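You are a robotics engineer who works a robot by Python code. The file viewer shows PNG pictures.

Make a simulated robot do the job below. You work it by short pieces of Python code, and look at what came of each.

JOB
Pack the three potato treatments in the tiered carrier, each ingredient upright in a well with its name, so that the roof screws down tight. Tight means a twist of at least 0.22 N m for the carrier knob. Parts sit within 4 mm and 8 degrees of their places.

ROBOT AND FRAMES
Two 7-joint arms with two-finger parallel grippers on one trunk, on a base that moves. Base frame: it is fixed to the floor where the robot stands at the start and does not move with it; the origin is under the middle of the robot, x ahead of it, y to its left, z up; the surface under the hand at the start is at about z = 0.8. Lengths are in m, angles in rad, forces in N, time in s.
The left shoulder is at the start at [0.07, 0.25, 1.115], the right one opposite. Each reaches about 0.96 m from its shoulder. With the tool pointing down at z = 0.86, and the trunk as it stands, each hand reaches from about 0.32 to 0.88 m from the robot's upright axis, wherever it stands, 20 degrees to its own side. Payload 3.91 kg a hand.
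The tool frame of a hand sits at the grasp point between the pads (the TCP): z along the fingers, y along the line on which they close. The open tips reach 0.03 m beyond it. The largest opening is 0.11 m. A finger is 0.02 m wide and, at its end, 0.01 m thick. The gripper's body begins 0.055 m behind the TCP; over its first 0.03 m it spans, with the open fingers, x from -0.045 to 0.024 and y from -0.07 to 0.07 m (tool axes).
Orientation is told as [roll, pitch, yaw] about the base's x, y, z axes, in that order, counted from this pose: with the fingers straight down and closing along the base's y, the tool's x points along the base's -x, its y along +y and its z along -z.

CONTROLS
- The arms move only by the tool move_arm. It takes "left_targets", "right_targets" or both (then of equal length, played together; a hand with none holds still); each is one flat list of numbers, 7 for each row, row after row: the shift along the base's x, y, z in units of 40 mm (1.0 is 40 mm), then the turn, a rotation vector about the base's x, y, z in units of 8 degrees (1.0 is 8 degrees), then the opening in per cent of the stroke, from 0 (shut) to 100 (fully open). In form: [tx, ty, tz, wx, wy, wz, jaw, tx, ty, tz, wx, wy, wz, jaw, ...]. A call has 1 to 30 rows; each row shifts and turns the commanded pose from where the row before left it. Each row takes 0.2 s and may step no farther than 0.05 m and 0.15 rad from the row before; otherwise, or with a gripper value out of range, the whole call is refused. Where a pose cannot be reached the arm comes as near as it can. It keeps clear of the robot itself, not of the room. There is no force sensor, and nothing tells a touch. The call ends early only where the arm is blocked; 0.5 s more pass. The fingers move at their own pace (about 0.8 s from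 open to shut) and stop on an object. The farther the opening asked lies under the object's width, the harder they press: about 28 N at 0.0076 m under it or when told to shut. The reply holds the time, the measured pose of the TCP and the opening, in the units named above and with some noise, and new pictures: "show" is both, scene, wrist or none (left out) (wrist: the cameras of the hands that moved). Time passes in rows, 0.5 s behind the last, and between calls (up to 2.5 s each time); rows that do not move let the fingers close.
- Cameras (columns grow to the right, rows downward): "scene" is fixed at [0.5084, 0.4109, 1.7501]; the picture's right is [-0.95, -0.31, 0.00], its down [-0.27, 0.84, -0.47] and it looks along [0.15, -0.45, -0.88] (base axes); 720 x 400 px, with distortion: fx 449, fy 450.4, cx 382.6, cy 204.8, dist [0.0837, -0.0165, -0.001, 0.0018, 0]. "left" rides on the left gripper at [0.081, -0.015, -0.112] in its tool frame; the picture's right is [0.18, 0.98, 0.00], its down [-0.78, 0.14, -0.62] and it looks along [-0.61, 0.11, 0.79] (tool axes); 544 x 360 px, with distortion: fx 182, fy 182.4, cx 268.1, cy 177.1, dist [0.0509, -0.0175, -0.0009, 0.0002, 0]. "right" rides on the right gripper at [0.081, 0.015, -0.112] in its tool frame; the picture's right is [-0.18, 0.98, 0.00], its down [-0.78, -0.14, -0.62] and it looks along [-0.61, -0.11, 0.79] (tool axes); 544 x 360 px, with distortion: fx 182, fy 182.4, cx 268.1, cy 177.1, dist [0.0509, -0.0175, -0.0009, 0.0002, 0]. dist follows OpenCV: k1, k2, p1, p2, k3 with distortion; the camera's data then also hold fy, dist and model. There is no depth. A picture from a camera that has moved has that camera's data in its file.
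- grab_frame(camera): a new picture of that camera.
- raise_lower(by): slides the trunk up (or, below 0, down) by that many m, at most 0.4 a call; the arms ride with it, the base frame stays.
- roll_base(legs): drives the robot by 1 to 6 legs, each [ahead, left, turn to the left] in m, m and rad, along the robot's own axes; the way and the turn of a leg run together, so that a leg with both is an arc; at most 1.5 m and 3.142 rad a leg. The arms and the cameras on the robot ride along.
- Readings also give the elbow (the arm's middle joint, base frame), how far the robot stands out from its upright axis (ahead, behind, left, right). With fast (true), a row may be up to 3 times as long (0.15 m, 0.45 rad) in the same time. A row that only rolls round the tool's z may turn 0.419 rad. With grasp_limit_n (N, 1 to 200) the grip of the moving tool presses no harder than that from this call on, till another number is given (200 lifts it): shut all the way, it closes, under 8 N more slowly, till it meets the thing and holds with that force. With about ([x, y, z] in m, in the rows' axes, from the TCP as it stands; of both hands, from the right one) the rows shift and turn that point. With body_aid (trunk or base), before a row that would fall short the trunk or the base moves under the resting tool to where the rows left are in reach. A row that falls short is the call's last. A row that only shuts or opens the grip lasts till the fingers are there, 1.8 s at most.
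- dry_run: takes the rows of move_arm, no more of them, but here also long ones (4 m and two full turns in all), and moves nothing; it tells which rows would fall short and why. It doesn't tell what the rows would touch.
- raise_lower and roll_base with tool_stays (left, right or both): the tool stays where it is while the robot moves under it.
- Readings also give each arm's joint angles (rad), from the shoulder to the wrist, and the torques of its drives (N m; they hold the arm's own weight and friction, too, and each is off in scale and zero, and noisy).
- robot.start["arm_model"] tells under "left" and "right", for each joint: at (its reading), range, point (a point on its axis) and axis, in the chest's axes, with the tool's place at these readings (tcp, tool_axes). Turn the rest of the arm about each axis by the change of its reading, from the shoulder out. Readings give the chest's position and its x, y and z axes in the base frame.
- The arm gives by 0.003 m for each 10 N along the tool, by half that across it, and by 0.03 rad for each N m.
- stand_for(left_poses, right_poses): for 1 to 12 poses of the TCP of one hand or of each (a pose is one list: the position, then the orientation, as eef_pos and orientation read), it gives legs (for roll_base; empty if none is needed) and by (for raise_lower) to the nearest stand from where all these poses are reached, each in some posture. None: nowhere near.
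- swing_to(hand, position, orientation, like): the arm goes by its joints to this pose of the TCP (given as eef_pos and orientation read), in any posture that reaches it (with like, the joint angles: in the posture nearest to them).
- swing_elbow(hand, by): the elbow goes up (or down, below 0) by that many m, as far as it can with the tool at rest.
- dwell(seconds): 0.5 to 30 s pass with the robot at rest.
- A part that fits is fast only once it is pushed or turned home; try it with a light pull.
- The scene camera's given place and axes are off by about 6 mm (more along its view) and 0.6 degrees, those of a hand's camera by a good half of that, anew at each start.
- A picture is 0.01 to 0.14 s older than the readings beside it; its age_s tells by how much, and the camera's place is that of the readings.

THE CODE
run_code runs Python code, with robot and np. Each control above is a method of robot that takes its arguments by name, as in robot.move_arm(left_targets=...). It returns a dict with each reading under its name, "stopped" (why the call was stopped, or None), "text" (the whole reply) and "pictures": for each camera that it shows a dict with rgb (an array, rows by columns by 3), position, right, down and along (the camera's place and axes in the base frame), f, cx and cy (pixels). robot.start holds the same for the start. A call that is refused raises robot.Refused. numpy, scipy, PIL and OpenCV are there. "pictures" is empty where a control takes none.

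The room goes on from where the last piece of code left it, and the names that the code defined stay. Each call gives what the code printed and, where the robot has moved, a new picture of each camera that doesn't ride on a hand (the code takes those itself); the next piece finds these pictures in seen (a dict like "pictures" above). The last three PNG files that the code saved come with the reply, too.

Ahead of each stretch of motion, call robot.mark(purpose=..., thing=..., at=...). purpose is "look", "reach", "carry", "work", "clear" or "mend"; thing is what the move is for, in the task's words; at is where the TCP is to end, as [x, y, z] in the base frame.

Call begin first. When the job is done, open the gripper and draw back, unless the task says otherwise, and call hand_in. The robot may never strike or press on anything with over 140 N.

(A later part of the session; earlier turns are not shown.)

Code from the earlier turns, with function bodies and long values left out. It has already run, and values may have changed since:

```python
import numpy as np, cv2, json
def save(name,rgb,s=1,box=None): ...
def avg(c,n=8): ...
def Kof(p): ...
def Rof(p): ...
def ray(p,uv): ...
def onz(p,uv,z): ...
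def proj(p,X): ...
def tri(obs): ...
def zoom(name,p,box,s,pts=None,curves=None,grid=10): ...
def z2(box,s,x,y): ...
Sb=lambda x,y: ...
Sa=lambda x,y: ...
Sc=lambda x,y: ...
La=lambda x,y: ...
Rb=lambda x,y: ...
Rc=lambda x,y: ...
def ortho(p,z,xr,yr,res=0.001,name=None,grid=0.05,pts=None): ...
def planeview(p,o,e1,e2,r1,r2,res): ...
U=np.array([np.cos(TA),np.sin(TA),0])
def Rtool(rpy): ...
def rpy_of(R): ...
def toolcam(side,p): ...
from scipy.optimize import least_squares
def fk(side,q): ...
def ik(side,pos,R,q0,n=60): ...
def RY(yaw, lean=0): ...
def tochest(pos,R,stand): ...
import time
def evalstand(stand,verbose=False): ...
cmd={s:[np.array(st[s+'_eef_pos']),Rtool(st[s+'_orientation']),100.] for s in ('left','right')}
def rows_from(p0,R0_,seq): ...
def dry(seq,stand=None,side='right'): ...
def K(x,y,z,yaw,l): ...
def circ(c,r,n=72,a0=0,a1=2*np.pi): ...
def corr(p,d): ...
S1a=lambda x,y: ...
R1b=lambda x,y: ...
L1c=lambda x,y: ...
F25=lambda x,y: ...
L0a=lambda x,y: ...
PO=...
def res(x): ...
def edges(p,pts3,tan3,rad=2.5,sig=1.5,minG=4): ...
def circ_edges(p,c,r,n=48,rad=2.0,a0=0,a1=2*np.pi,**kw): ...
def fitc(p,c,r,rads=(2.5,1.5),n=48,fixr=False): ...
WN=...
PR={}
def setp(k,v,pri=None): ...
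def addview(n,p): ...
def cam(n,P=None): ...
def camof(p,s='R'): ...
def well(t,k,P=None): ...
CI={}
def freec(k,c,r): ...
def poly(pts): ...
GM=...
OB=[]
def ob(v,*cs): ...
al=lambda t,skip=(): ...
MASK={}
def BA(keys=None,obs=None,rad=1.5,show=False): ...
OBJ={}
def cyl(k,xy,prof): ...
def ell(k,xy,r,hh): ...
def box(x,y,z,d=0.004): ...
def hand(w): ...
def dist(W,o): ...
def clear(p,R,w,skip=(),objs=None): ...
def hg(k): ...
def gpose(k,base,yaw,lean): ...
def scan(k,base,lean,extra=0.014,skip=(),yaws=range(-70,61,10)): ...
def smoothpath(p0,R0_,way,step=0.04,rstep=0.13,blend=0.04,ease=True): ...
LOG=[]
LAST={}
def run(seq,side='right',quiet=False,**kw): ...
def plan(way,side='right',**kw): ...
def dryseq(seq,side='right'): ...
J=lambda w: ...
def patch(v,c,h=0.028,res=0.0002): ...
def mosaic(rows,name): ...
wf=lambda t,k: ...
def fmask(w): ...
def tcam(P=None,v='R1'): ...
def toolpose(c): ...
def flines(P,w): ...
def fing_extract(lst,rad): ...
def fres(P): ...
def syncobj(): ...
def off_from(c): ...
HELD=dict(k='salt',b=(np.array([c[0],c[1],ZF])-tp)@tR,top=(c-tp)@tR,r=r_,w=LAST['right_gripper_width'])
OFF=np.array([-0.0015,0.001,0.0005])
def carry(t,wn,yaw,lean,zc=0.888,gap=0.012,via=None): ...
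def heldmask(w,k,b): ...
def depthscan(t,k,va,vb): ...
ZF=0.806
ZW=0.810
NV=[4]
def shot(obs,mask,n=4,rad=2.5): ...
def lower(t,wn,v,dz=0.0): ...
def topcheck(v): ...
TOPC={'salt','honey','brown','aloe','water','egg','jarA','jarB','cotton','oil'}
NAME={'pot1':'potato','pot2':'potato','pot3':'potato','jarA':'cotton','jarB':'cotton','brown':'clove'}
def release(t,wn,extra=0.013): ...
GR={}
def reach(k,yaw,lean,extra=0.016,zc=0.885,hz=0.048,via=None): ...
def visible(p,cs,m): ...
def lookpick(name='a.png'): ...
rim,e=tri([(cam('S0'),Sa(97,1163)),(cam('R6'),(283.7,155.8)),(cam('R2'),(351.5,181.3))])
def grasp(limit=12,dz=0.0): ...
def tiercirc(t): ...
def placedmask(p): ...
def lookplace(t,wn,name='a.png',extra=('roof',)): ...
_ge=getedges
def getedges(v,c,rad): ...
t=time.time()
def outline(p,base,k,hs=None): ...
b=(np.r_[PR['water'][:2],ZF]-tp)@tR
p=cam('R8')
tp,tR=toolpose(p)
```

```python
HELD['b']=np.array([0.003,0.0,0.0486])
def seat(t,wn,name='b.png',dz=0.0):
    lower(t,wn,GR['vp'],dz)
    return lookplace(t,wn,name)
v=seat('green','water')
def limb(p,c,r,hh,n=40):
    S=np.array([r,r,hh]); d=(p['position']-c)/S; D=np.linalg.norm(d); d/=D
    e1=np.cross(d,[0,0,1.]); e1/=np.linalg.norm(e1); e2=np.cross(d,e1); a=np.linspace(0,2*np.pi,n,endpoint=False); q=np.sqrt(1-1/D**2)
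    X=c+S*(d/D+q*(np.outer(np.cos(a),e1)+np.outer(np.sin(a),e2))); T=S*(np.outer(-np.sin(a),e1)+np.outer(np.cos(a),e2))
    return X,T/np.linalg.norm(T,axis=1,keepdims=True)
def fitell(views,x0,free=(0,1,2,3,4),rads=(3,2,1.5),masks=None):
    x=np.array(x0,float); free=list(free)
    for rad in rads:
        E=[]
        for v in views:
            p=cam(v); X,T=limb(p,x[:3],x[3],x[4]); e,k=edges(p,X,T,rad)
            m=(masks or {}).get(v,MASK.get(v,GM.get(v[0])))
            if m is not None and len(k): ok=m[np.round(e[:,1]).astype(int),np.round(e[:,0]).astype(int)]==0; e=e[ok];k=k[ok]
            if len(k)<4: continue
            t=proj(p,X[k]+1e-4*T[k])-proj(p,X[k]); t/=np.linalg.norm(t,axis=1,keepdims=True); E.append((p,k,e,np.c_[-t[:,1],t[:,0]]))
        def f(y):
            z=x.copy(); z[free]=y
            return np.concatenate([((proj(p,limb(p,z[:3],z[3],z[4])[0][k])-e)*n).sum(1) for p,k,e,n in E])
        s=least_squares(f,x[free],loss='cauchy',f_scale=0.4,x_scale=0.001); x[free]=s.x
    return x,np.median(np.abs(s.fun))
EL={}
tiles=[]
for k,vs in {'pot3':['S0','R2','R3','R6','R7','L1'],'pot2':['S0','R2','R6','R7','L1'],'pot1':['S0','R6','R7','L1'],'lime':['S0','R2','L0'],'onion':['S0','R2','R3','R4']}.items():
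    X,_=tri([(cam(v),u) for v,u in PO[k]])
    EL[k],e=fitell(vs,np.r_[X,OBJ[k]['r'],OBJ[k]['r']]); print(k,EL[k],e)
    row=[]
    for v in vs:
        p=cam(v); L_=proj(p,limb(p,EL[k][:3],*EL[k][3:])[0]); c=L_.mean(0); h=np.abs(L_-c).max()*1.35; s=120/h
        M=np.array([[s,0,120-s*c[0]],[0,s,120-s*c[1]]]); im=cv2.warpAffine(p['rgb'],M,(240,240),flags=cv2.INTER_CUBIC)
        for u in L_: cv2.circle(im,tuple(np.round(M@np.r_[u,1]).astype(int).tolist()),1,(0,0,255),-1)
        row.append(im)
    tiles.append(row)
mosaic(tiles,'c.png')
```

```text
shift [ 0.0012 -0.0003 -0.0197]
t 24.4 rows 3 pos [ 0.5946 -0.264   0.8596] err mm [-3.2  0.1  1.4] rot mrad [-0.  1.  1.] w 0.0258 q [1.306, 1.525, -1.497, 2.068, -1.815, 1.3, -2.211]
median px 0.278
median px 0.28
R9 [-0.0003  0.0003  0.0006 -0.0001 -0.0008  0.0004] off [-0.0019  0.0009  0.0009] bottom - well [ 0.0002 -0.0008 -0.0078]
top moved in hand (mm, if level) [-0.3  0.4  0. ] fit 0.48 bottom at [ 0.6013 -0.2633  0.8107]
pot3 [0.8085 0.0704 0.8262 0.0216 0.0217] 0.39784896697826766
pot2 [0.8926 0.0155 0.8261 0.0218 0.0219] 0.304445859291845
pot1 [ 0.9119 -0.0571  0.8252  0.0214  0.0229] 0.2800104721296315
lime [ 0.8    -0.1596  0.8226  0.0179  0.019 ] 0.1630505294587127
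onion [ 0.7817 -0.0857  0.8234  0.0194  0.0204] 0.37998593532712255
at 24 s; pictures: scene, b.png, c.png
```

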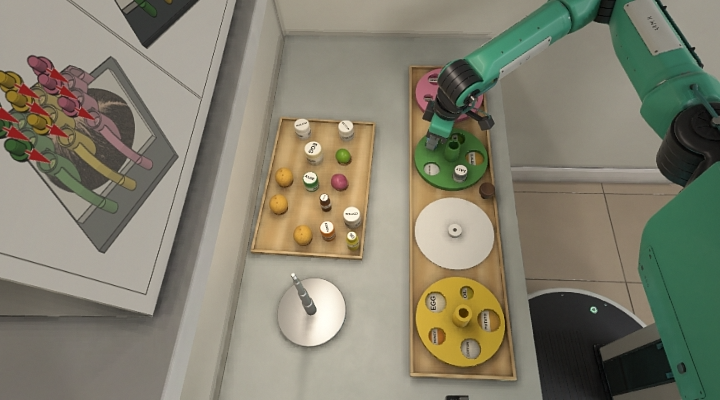

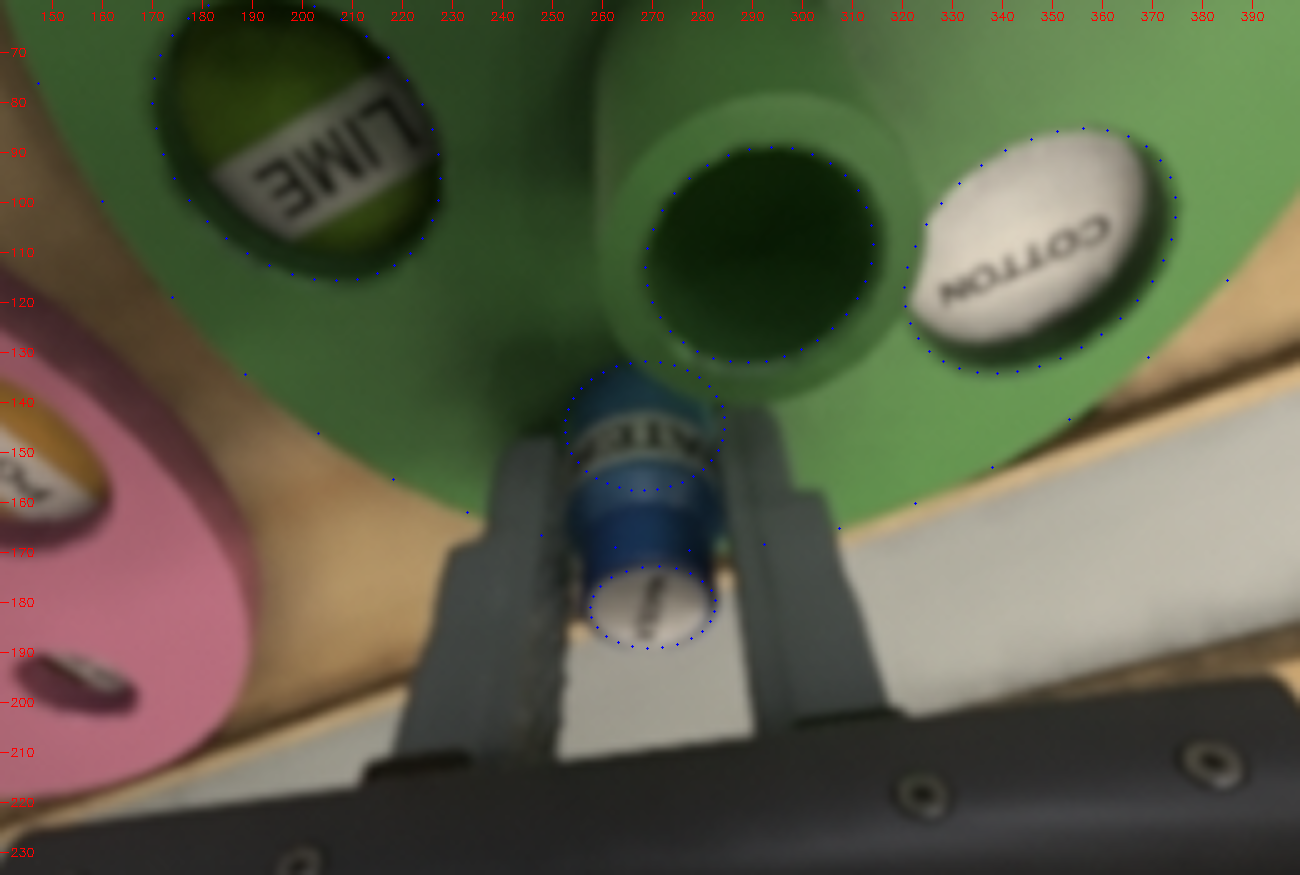

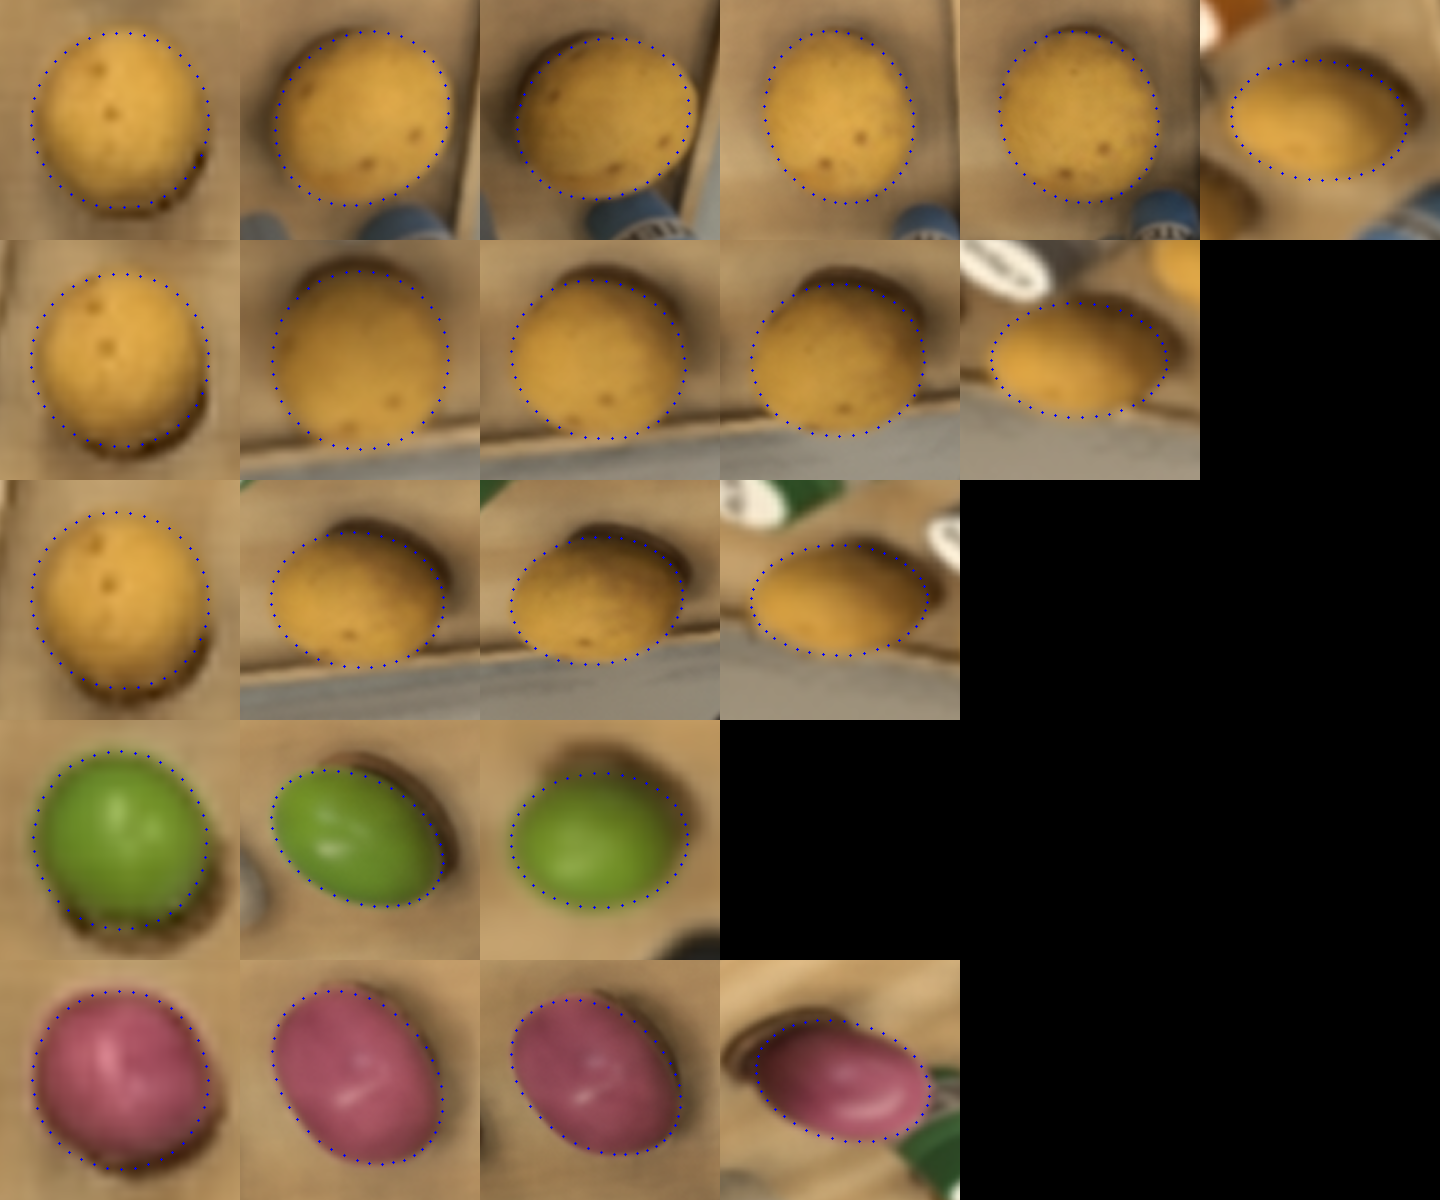

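```python
for k,r_,hc,up in (('pot1',.0215,.0205,0.0),('pot2',.0215,.0205,0.0),('pot3',.0215,.0205,0.0),('lime',.018,.017,0.002),('onion',.0195,.018,0.0015)):
    ell(k,EL[k],r_,(hc+r_)/2+0.0005); OBJ[k]['ell']=hc+up+0.0003; OBJ[k]['hc']=hc
    OBJ[k]['prof'].append((0,0.004,r_*0.9))
def ellfit(k,v,base,mask=None):
    o=OBJ[k]; x,e=fitell([v],np.r_[base[:2],base[2]+o['hc'],EL[k][3:]],free=(0,1),masks={v:mask} if mask is not None else None)
    return x,e
def pickround(name='a.png'):
    k=GR['k']; p=lookpick(name); x,e=ellfit(k,GR['v'],OBJ[k]['p']); print(k,'seen - map',np.round((x[:2]-OBJ[k]['p'][:2])*1000,1),round(e,2))
    assert np.linalg.norm(x[:2]-OBJ[k]['p'][:2])<0.003
    OBJ[k]['p'][:2]=0.5*(x[:2]+OBJ[k]['p'][:2])
    p=grasp(); v=HELD['v']; x,e=ellfit(k,v,OBJ[k]['p'],fmask(HELD['w'])); tp,tR=toolpose(p); b=(np.r_[x[:2],ZF]-tp)@tR
    print('outline fit b',b,round(e,2)); HELD['b'][0]=0.5*(HELD['b'][0]+b[0])
    zoom(name,p,(200,90,340,215),7,curves=[proj(p,limb(p,x[:3],*x[3:])[0])])
release('green','water')
OFF=np.array([-0.002,0.0015,0.0003])
reach('pot3',15,0,hz=0.05)
pickround()
```

```text
clearance (np.float64(33.6), 'honey') (np.float64(38.1), 'honey')
13 every row is in reach
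t 28.8 rows 13 pos [0.8078 0.0735 0.8963] err mm [-2.7  4.6 -2.2] rot mrad [-6. -3.  1.] w 0.0589 q [1.492, 0.445, -1.487, 0.953, -1.665, 1.567, -2.548]
median px 0.275
median px 0.234
R10 ['aloe', 'brown', 'egg', 'honey', 'jarA', 'plate'] [ 0.0001  0.0003 -0.0003  0.0002  0.0001  0.0007] off [-0.0025  0.0043 -0.0014]
pot3 seen - map [-0.5 -0.3] 0.45
t 31.2 rows 5 pos [0.8098 0.068  0.8491] err mm [-1.   2.  -1.1] rot mrad [-7.  2.  0.] w 0.0422 q [1.431, 0.44, -1.503, 0.927, -1.681, 1.504, -2.566]
median px 0.361
median px 0.268
R11 ['aloe', 'brown', 'egg', 'honey', 'plate'] bottom in tool [-0.0004  0.0023  0.0429] planned [0.     0.     0.0428]
outline fit b [-0.0006  0.0004  0.0429] 0.28
at 31 s; pictures: scene, a.png
```

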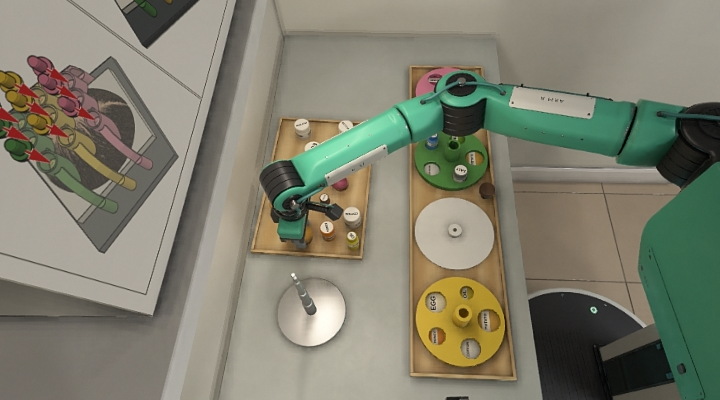

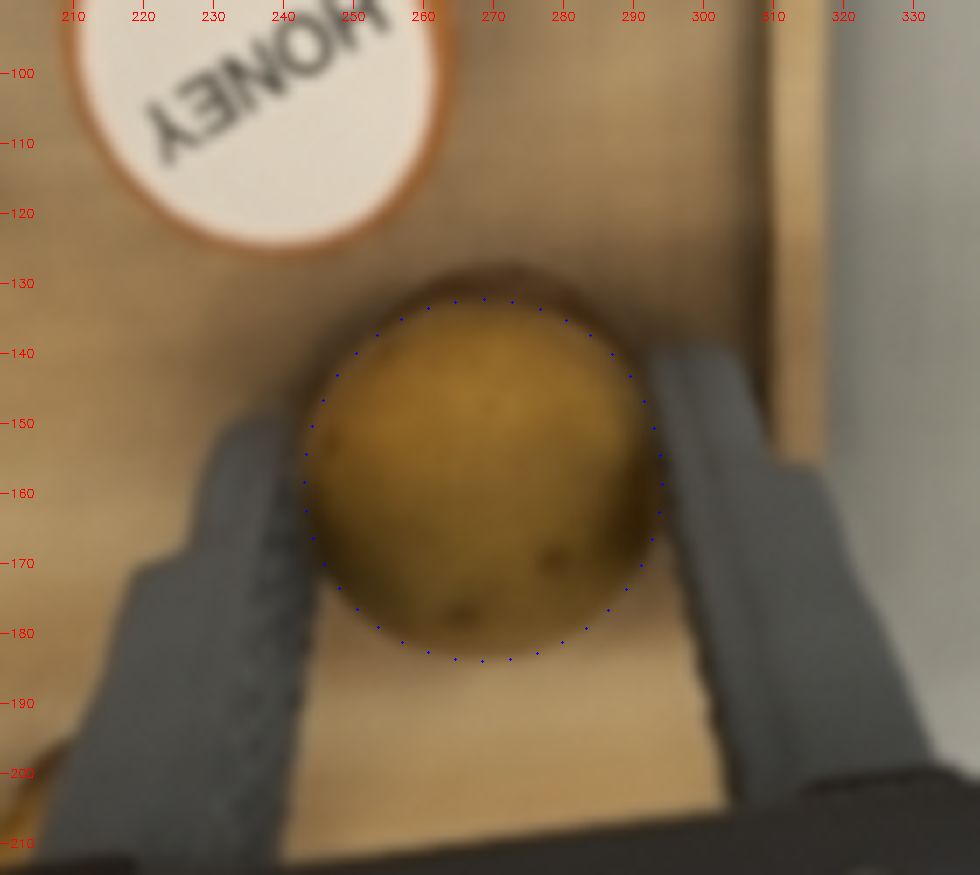

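```python
OFF=np.array([-0.0015,0.0012,0.0003])
def off_from(c,raw=False):
    tp,tR=toolpose(c); o=tp-cmd['right'][0]
    return o if raw else 0.4*o+0.6*OFF
def lower(t,wn,v,dz=0.0):
    tp,tR=toolpose(cam(v)); wv=well(t,wn); wv[2]=ZW+dz; p0,Rc0,_=cmd['right']
    d=wv-(p0+off_from(cam(v))+tR@HELD['b']); print('shift',d)
    run([(p0+d*[1,1,0.35],Rc0,0),(p0+d*[1,1,0.75],Rc0,0),(p0+d,Rc0,0)])
b=well('green','potato'); b[2]=ZW; print(scan('pot3',b,0,0.013,yaws=range(-30,41,10)))
carry('green','potato',15,0)
v=lookplace('green','potato'); p=cam(v); tp,tR=toolpose(p); B=tp+tR@HELD['b']
zoom('b.png',p,(220,105,320,195),10,curves=[proj(p,circ(B,0.0195,40)),proj(p,circ(*CI['green_potato'](PR),40)),proj(p,limb(p,B+[0,0,.0205],.0215,.0217)[0])])
```

```text
-30:2tie -20:2tie -10:2tie 0:2tie 10:2tie 20:2tie 30:2tie 40:2tie
16 every row is in reach
t 35.5 rows 16 pos [ 0.4885 -0.2624  0.8739] err mm [-1.4 -1.1  0.8] rot mrad [1. 2. 1.] w 0.0422 q [1.297, 1.66, -1.475, 2.293, -1.67, 1.421, -2.412]
median px 0.162
median px 0.165
R12 [ 0.001  -0.0001  0.     -0.0005 -0.0009 -0.0002] off [-0.0012  0.0007  0.0003] bottom - well [ 0.0005 -0.0012  0.0121]
at 36 s; pictures: scene, a.png, b.png
```

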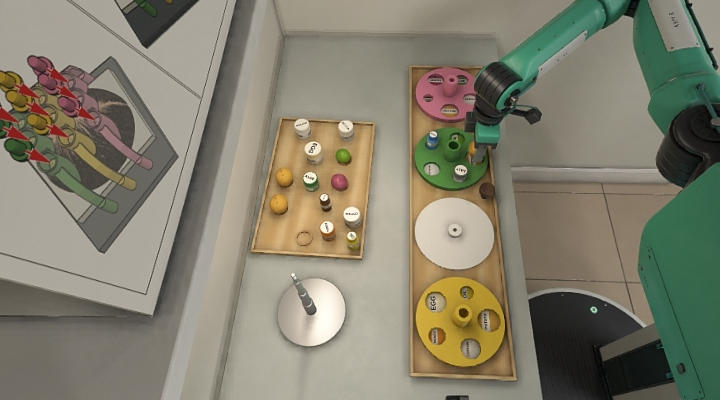

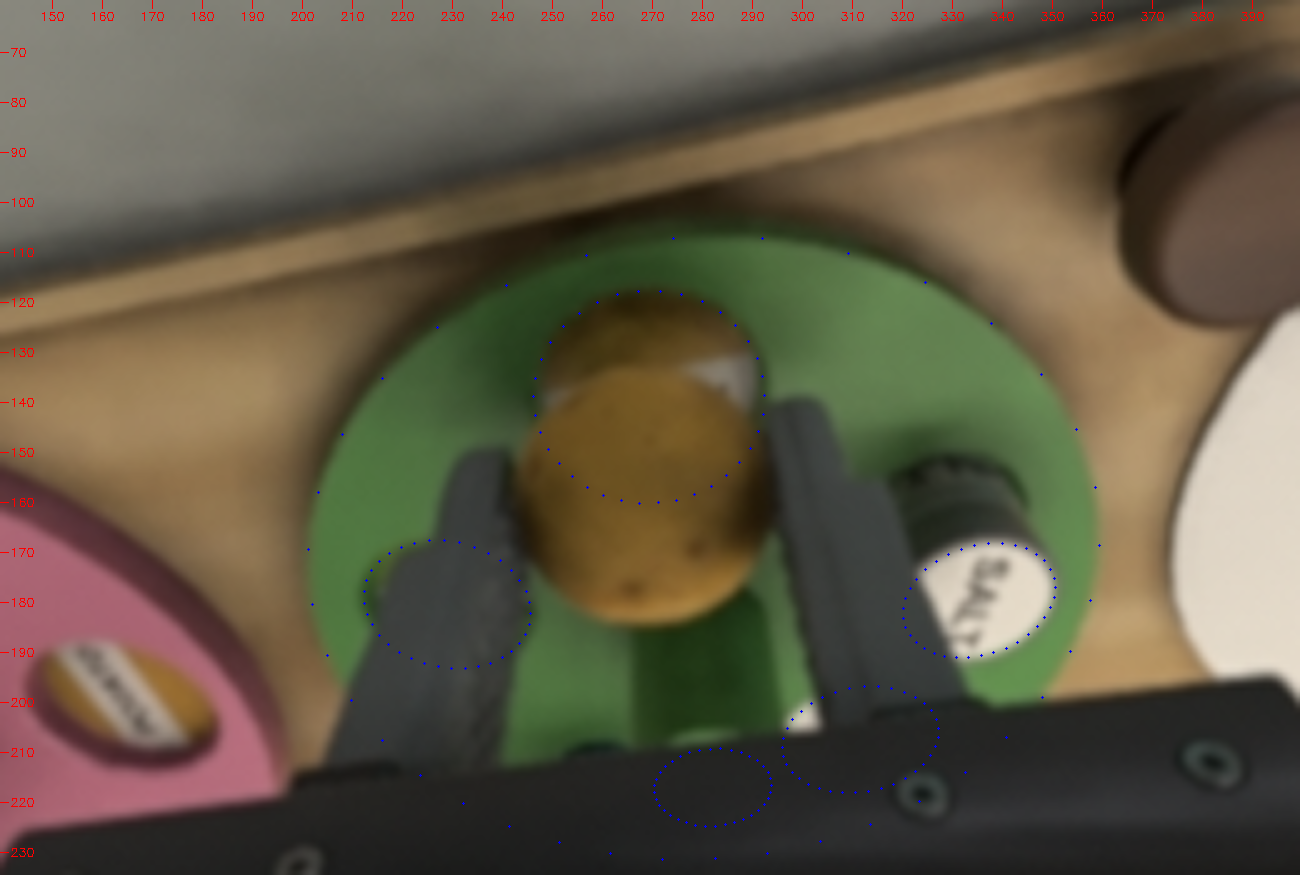

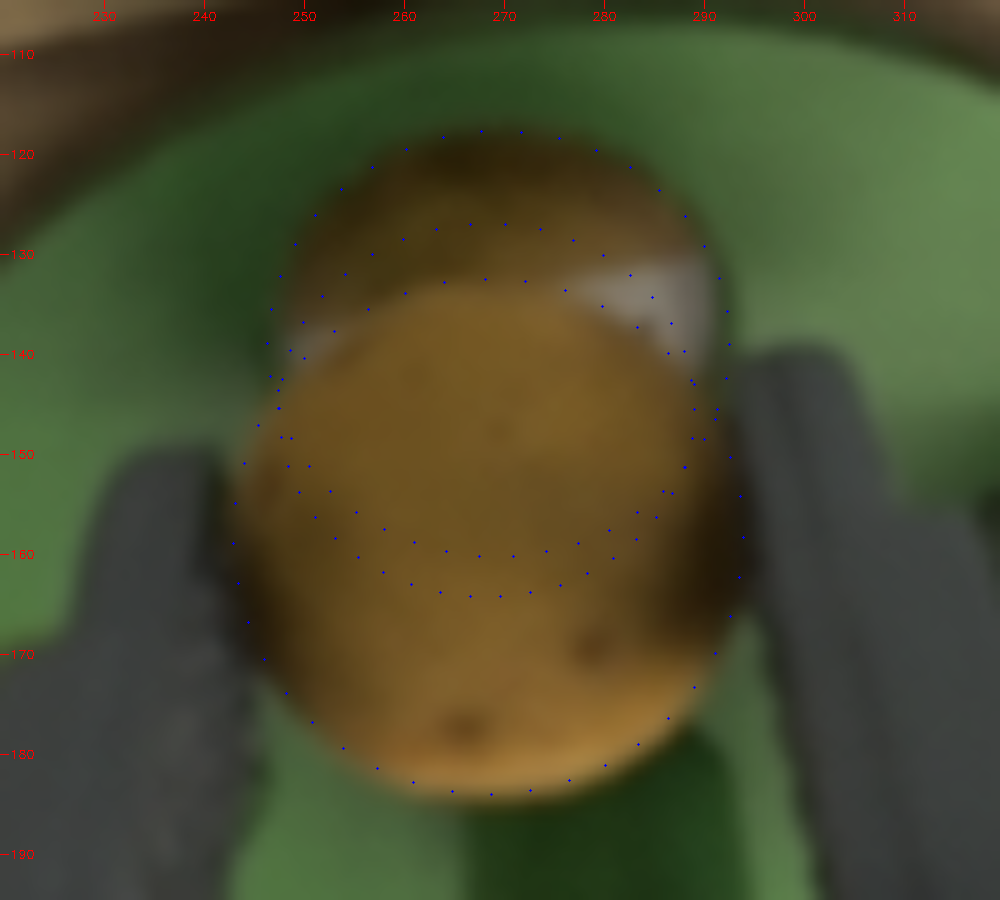

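```python
for t in WN: OBJ['tier_'+t]['prof']=[(0,.0125,.09),(0,.061,.0165)]
for k in EL: OBJ[k]['prof']=OBJ[k]['prof'][:-1]
v=seat('green','potato')
tp,tR=toolpose(cam(v)); d=tp+tR@HELD['b']-well('green','potato')
assert np.hypot(*d[:2])<0.002 and d[2]<-0.0065
release('green','potato')
b=well('green','lime'); b[2]=ZW; print(scan('lime',b,0,0.013,yaws=range(-90,91,10))); print(scan('lime',OBJ['lime']['p'],0,0.016))
reach('lime',-20,0,hz=0.052)
p=cam(NV and 'R%d'%NV[0])
```

```text
shift [-0.0001  0.0005 -0.0206]
t 36.5 rows 3 pos [ 0.4873 -0.2609  0.8537] err mm [-2.5 -0.1  1.2] rot mrad [1. 2. 1.] w 0.0422 q [1.26, 1.649, -1.504, 2.286, -1.716, 1.37, -2.4]
median px 0.164
median px 0.199
R13 [-0.0002 -0.0009  0.0004 -0.0012  0.      0.0005] off [-0.0018  0.001   0.0005] bottom - well [-0.0009 -0.0002 -0.0082]
-90:3tie -80:3tie -70:3tie -60:3tie -50:3tie -40:3tie -30:3tie -20:2tie -10:2tie 0:3tie 10:2tie 20:3tie 30:3tie 40:3tie 50:3tie 60:3tie 70:3tie 80:3tie 90:3tie
-70:8egg -60:7egg -50:8egg -40:12 -30:18 -20:18 -10:14 0:13 10:14 20:14 30:13 40:15 50:20 60:21
clearance (np.float64(18.0), 'jarB') (np.float64(27.3), 'egg')
11 every row is in reach
t 39.8 rows 11 pos [ 0.7991 -0.1588  0.9024] err mm [-2.4  2.   3.4] rot mrad [-1.  0.  1.] w 0.0522 q [1.461, 0.916, -1.452, 1.239, -1.646, 1.578, -2.126]
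at 40 s; pictures: scene, b.png
```

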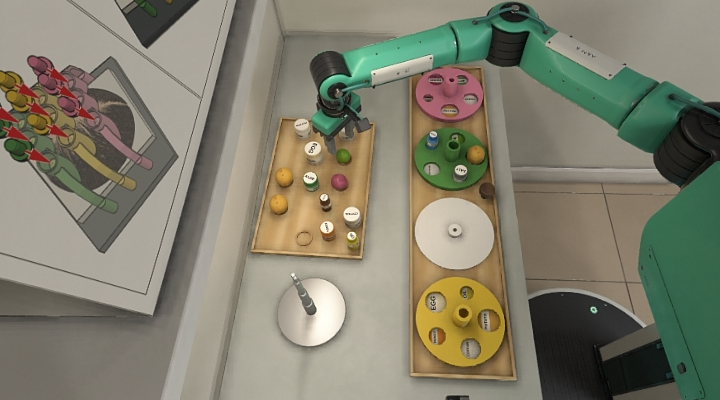

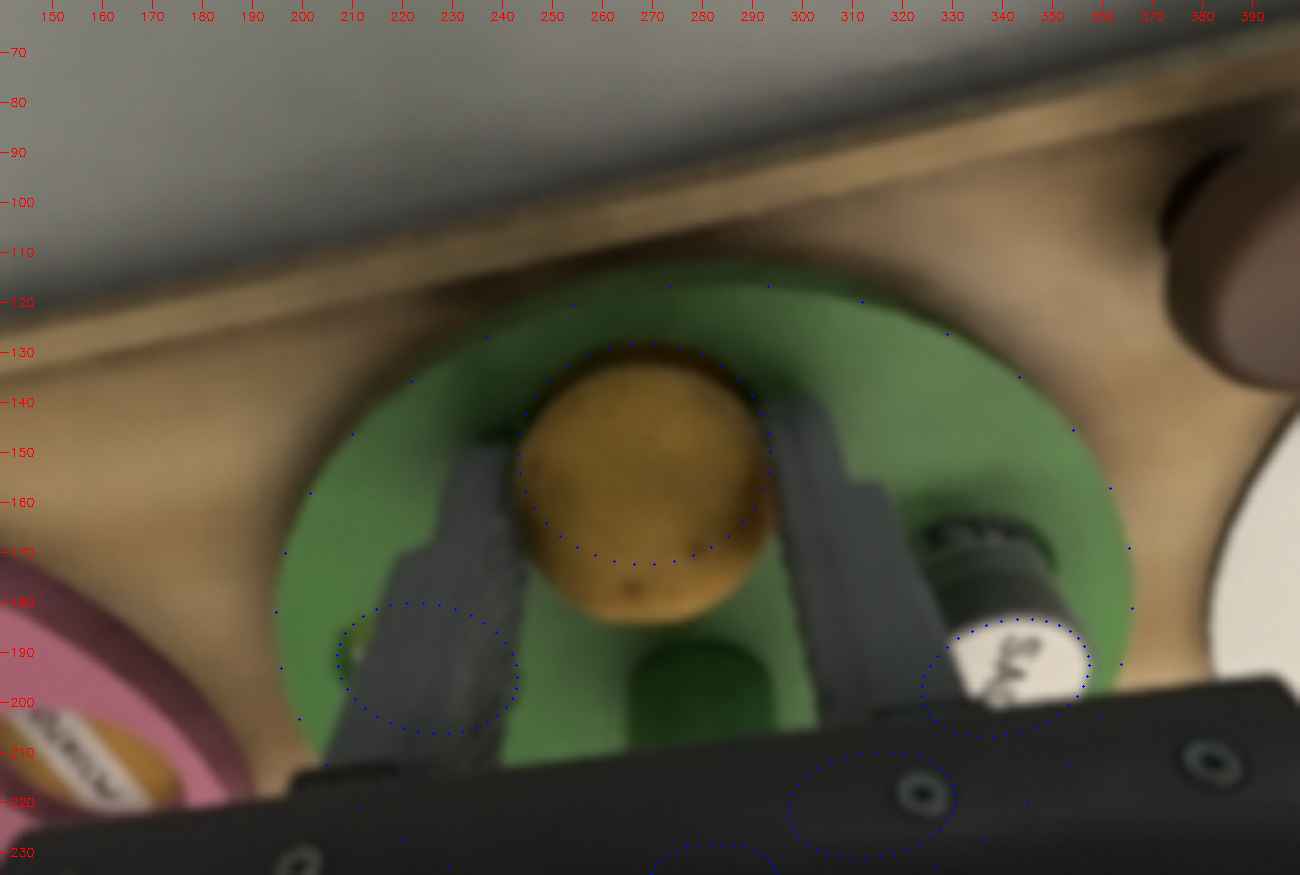

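```python
pickround()
p=cam(GR['v']); zoom('b.png',p,(0,0,544,240),3)
```

```text
median px 0.126
median px 0.136
R14 ['aloe', 'brown'] [ 0.0001 -0.0005 -0.0005 -0.0008 -0.0003  0.0001] off [-0.0015  0.0015  0.0017]
lime seen - map [-0.6  1. ] 0.2
t 42.4 rows 5 pos [ 0.7987 -0.1605  0.8474] err mm [-2.5  0.1  1.8] rot mrad [ 0. -2. -3.] w 0.0348 q [1.401, 0.911, -1.499, 1.223, -1.649, 1.471, -2.126]
median px 0.186
median px 0.144
R15 ['aloe', 'brown'] bottom in tool [-0.0001  0.0007  0.0403] planned [0.     0.     0.0413]
outline fit b [ 0.0012 -0.      0.0403] 0.22
at 42 s; pictures: scene, a.png, b.png
```

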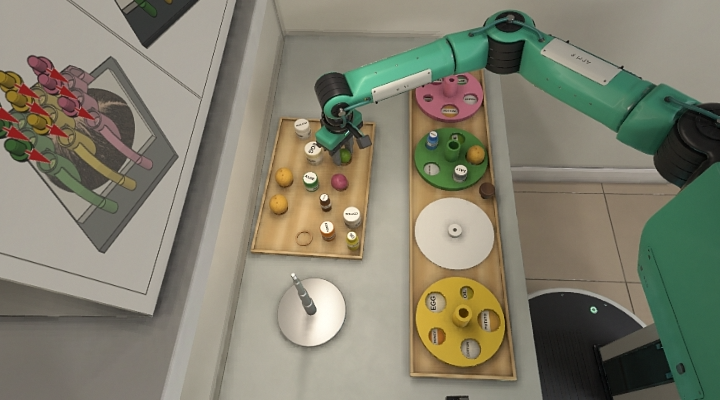

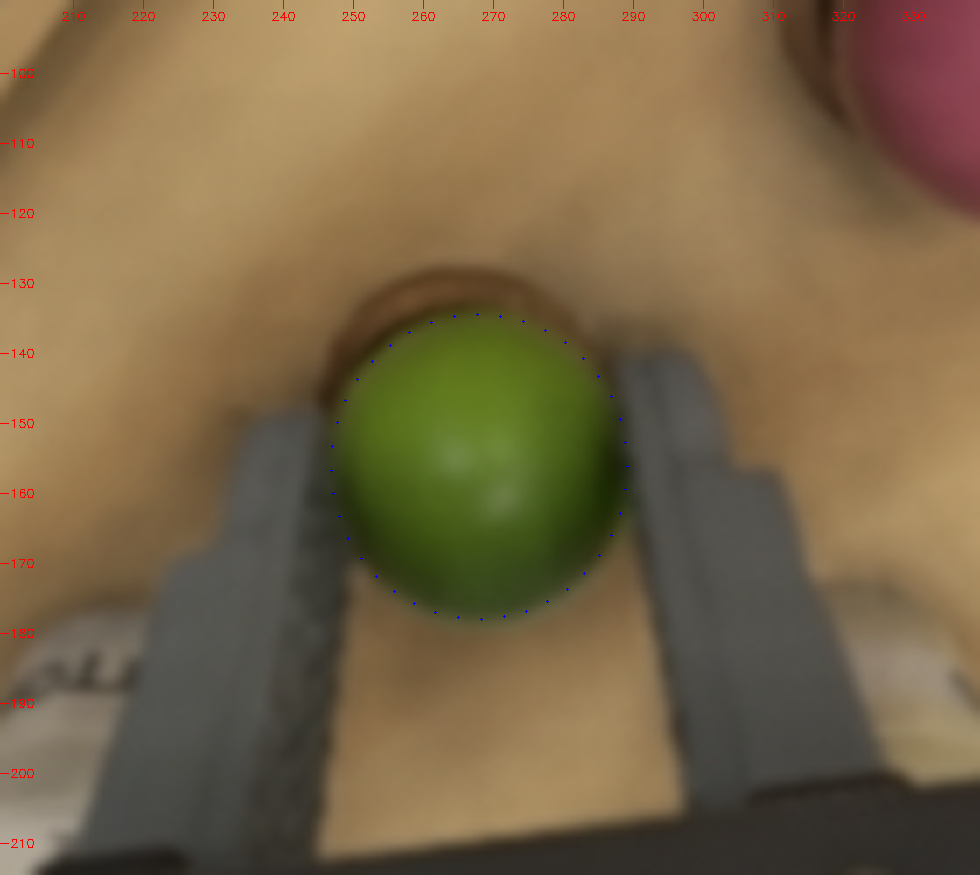

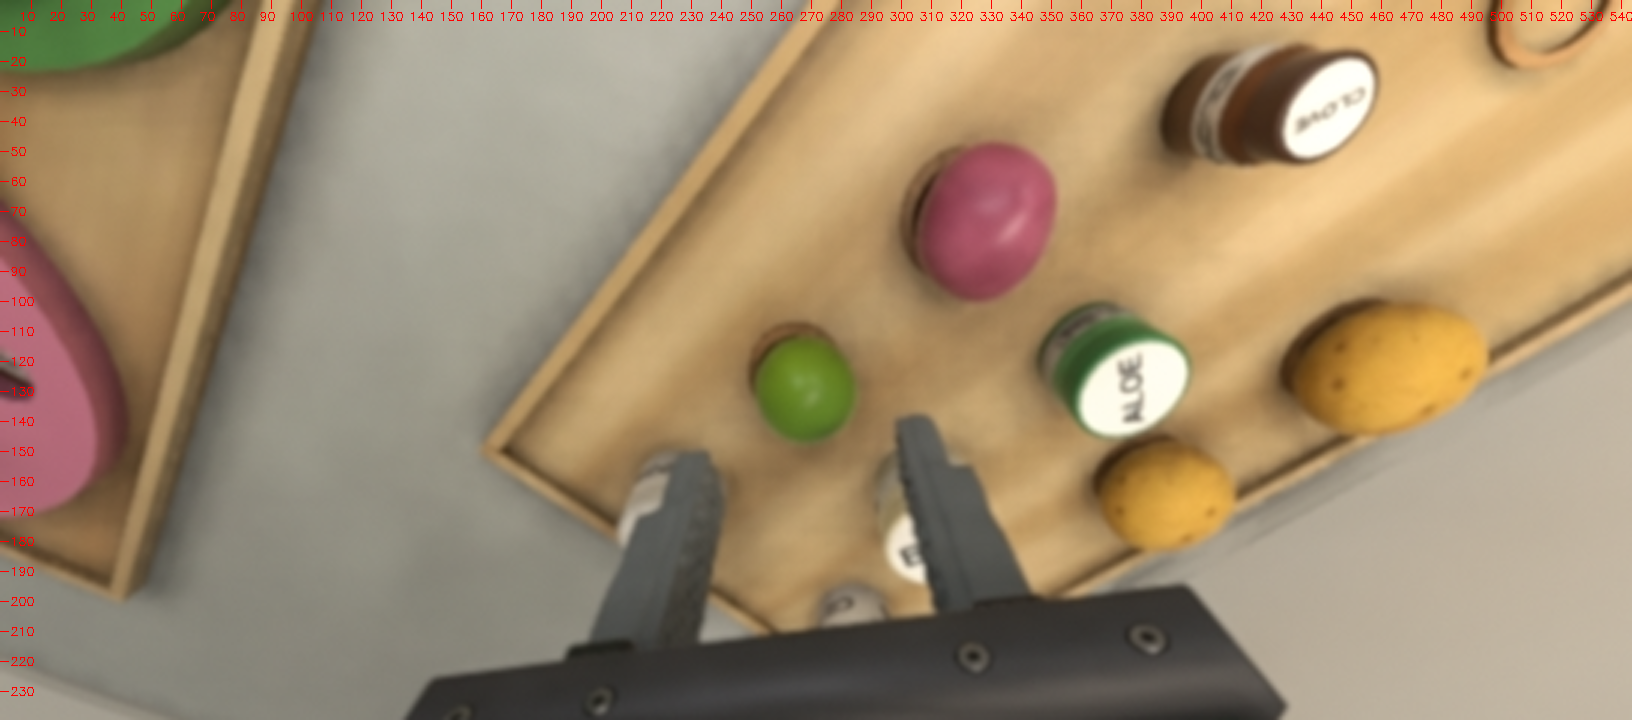

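```python
def wscan(t,wn,k,lean,yaws,extra=0.013):
    b=well(t,wn); b[2]=ZW; o=OBJ['tier_'+t]; pf=o['prof']; o['prof']=pf[1:]
    try: res={y:clear(*gpose(k,b,y,lean),2*OBJ[k]['r']+extra,(k,)) for y in yaws}
    finally: o['prof']=pf
    print(' '.join('%d:%.0f%s'%(y,c[0],c[1][:4]) for y,c in res.items())); return res
res=wscan('green','lime','lime',0,range(-90,-19,10))
y=max([y for y,c in res.items() if c[0]>=10]); print(y)
HELD['b'][0]=0.0009
carry('green','lime',y,0)
v=lookplace('green','lime')
```

```text
-90:16pot3 -80:17wate -70:16wate -60:16wate -50:16wate -40:11tier -30:5tier -20:2tier
-40
12 every row is in reach
t 45.1 rows 12 pos [ 0.5426 -0.3043  0.8716] err mm [-3.6 -0.5  1.1] rot mrad [-3.  4.  1.] w 0.0348 q [1.312, 1.648, -1.485, 2.098, -1.642, 1.415, -1.635]
median px 0.434
median px 0.388
R16 [ 0.0003 -0.0003  0.0006 -0.0002 -0.0001 -0.0002] off [-0.0019 -0.      0.0003] bottom - well [-0.0011 -0.0033  0.0119]
at 45 s; pictures: scene, a.png
```

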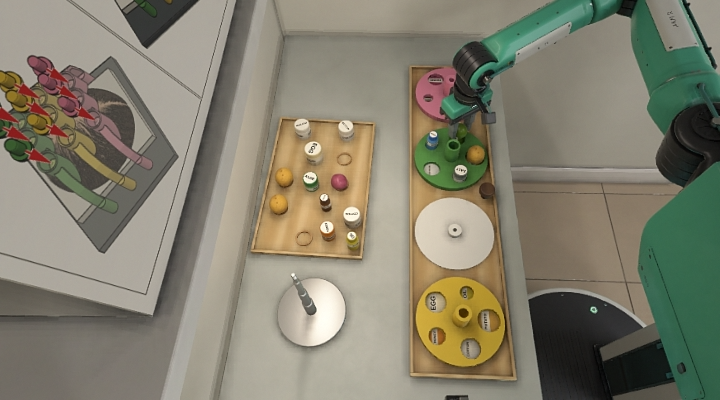

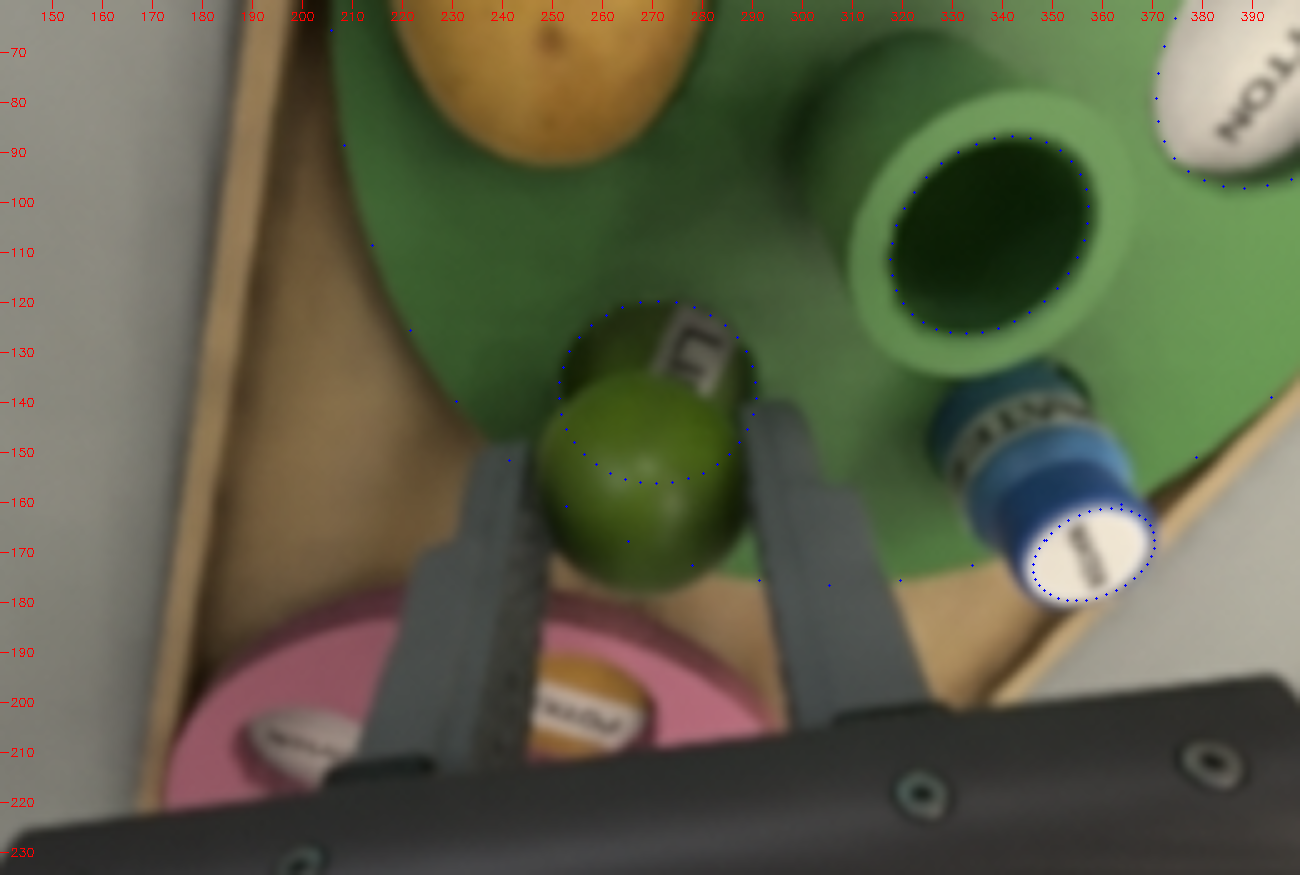

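```python
def seat_ok(t,wn,tol=0.0021,**kw):
    v=seat(t,wn,**kw); tp,tR=toolpose(cam(v)); d=tp+tR@HELD['b']-well(t,wn)
    assert np.hypot(*d[:2])<tol and d[2]<-0.0062,d
seat_ok('green','lime')
release('green','lime')
wscan('green','sugar','jarB',0,range(-10,51,10)); print(scan('jarB',OBJ['jarB']['p'],0,0.016))
reach('jarB',5,0)
p=lookpick()
```

```text
shift [ 0.0005  0.0014 -0.0205]
t 46.1 rows 3 pos [ 0.5436 -0.3027  0.8517] err mm [-3.2 -0.3  1.7] rot mrad [-4.  2.  1.] w 0.0348 q [1.281, 1.63, -1.508, 2.089, -1.672, 1.368, -1.625]
median px 0.328
median px 0.276
R17 [ 0.0002  0.0001  0.0009  0.0004  0.0002 -0.0001] off [-0.0019  0.0006  0.0005] bottom - well [-0.0006 -0.0003 -0.008 ]
-10:4tier 0:10tier 10:17tier 20:18wate 30:16wate 40:18wate 50:22wate
-70:50 -60:45 -50:42 -40:41 -30:42 -20:42 -10:42 0:44 10:48 20:53 30:60 40:67 50:66 60:59
clearance (np.float64(45.4), 'egg') (np.float64(51.0), 'egg')
10 every row is in reach
t 49.1 rows 10 pos [ 0.8173 -0.2296  0.9005] err mm [-1.1  3.3 -1.2] rot mrad [ 5. -1. -0.] w 0.0538 q [1.466, 0.974, -1.461, 1.134, -1.632, 1.564, -2.723]
median px 0.479
median px 0.459
R18 ['aloe', 'egg', 'jarB'] [ 0.0003  0.0003 -0.0003  0.0004 -0.0006 -0.0004] off [-0.0005  0.0016 -0.0005]
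jarB seen - map [0.  0.1 0. ] 0.01827583766023357 0.2867457540210866
at 49 s; pictures: scene, b.png, a.png
```

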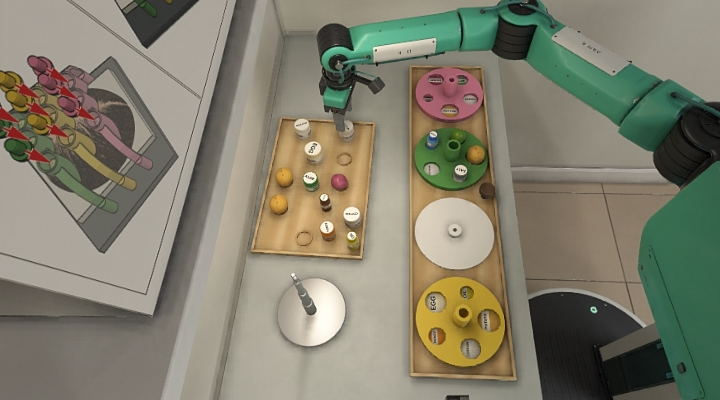

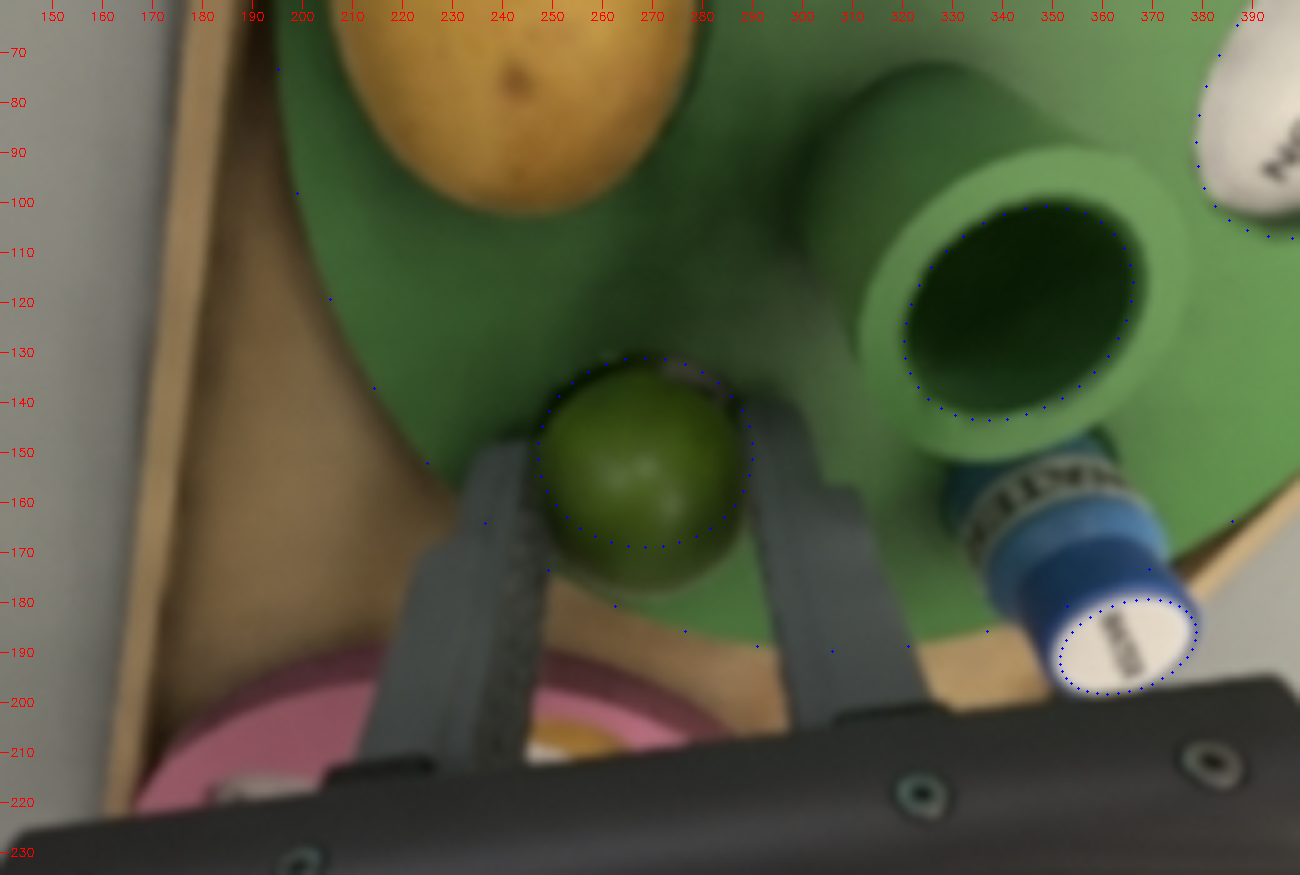

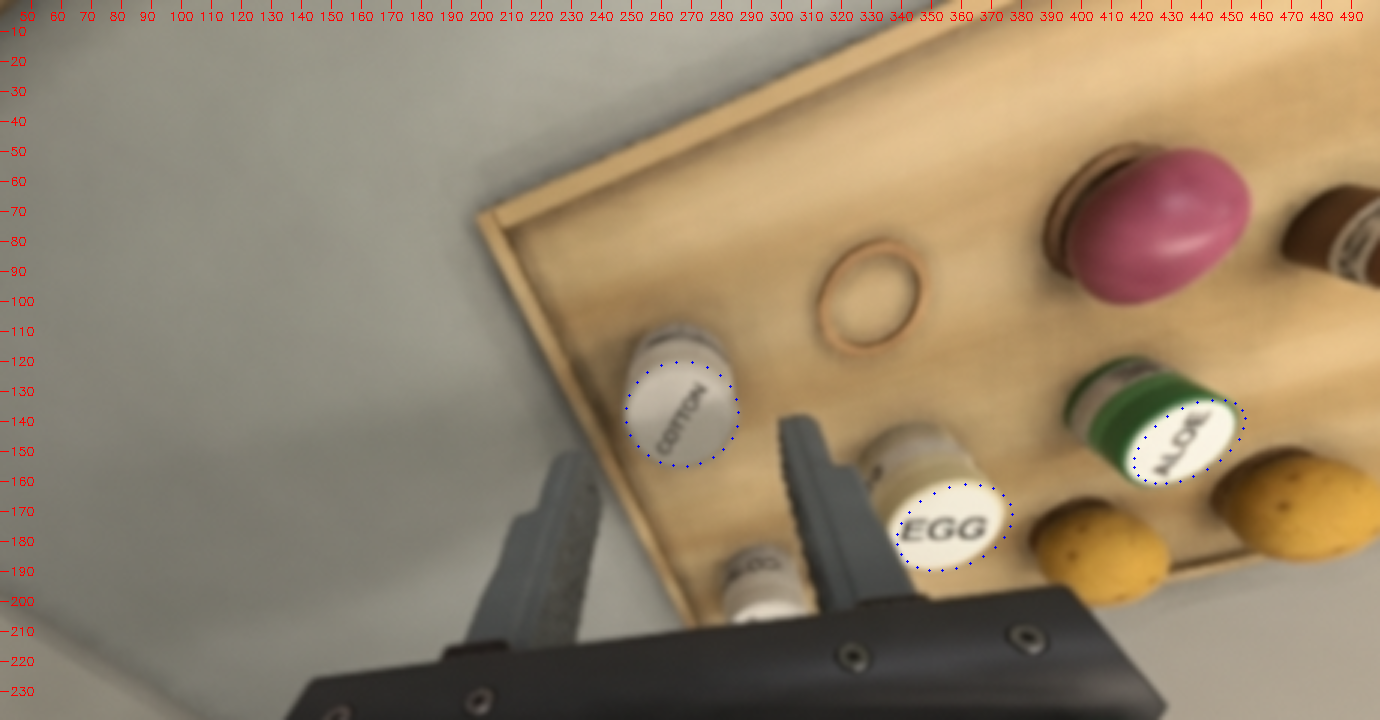

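```python
v='R18'; PR['v'+v][:]=0
o=[(v,'aloe'),(v,'egg')]
BA(keys=['v'+v],obs=o,rad=4.5); BA(keys=['v'+v],obs=o,rad=1.5); print(PR['v'+v])
p=cam(v); c,r_,e,n=fitc(p,PR['jarB'][:3],PR['jarB'][3],rads=(4,2,1.5)); print(c,r_,e,PR['jarB'])
PR['jarB'][:2]=c[:2]
ob(v,'aloe','egg','jarB'); ob('R10','aloe','brown','egg','honey','jarA','plate'); ob('R11','aloe','brown','egg','honey','plate'); ob('R14','aloe','brown'); ob('R15','aloe','brown')
sub=[x for x in OB if x[1] in ('aloe','egg','jarA','jarB','brown','honey','plate')]
BA(keys=['aloe','egg','jarA','jarB','brown','honey','vR18','vR10','vR11','vR14','vR15','vR2','vR3','vR6','vR7'],obs=sub,rad=1.5,show=True)
for k in ['aloe','egg','jarA','jarB','brown','honey','vR18']: print(k,PR[k])
p=cam(v); print(off_from(p,True),PR['jarB'][:2]-OBJ['jarB']['p'][:2])
zoom('a.png',p,(220,90,480,220),6,curves=[proj(p,circ(*CI[c](PR),24)) for c in ('aloe','egg','jarB','jarA')]+[proj(p,circ(np.r_[PR['jarB'][:2],ZF],.019,30))])
```

```text
median px 0.693
median px 0.633
[ 0.0012  0.0006 -0.0009  0.0006 -0.0024 -0.0004]
[ 0.817  -0.2303  0.8465] 0.01834250080975662 0.31535059914195723 [ 0.8167 -0.2315  0.8465  0.0183]
median px 0.2
[('R2', 'honey', 0.51), ('R5', 'aloe', 0.42), ('R11', 'honey', 0.42)]
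aloe [ 0.8447 -0.0642  0.8438  0.0158]
egg [ 0.8672 -0.1395  0.8523  0.0196]
jarA [ 0.9239 -0.2015  0.8459  0.0186]
jarB [ 0.8166 -0.2309  0.8471  0.0182]
brown [ 0.7891 -0.0192  0.8558  0.0087]
honey [0.7573 0.0444 0.8487 0.0155]
vR18 [ 0.0008  0.0006 -0.0008  0.0006 -0.0018 -0.0004]
[ 0.001   0.0028 -0.0011] [-0.0002  0.0005]
at 49 s; pictures: a.png
```

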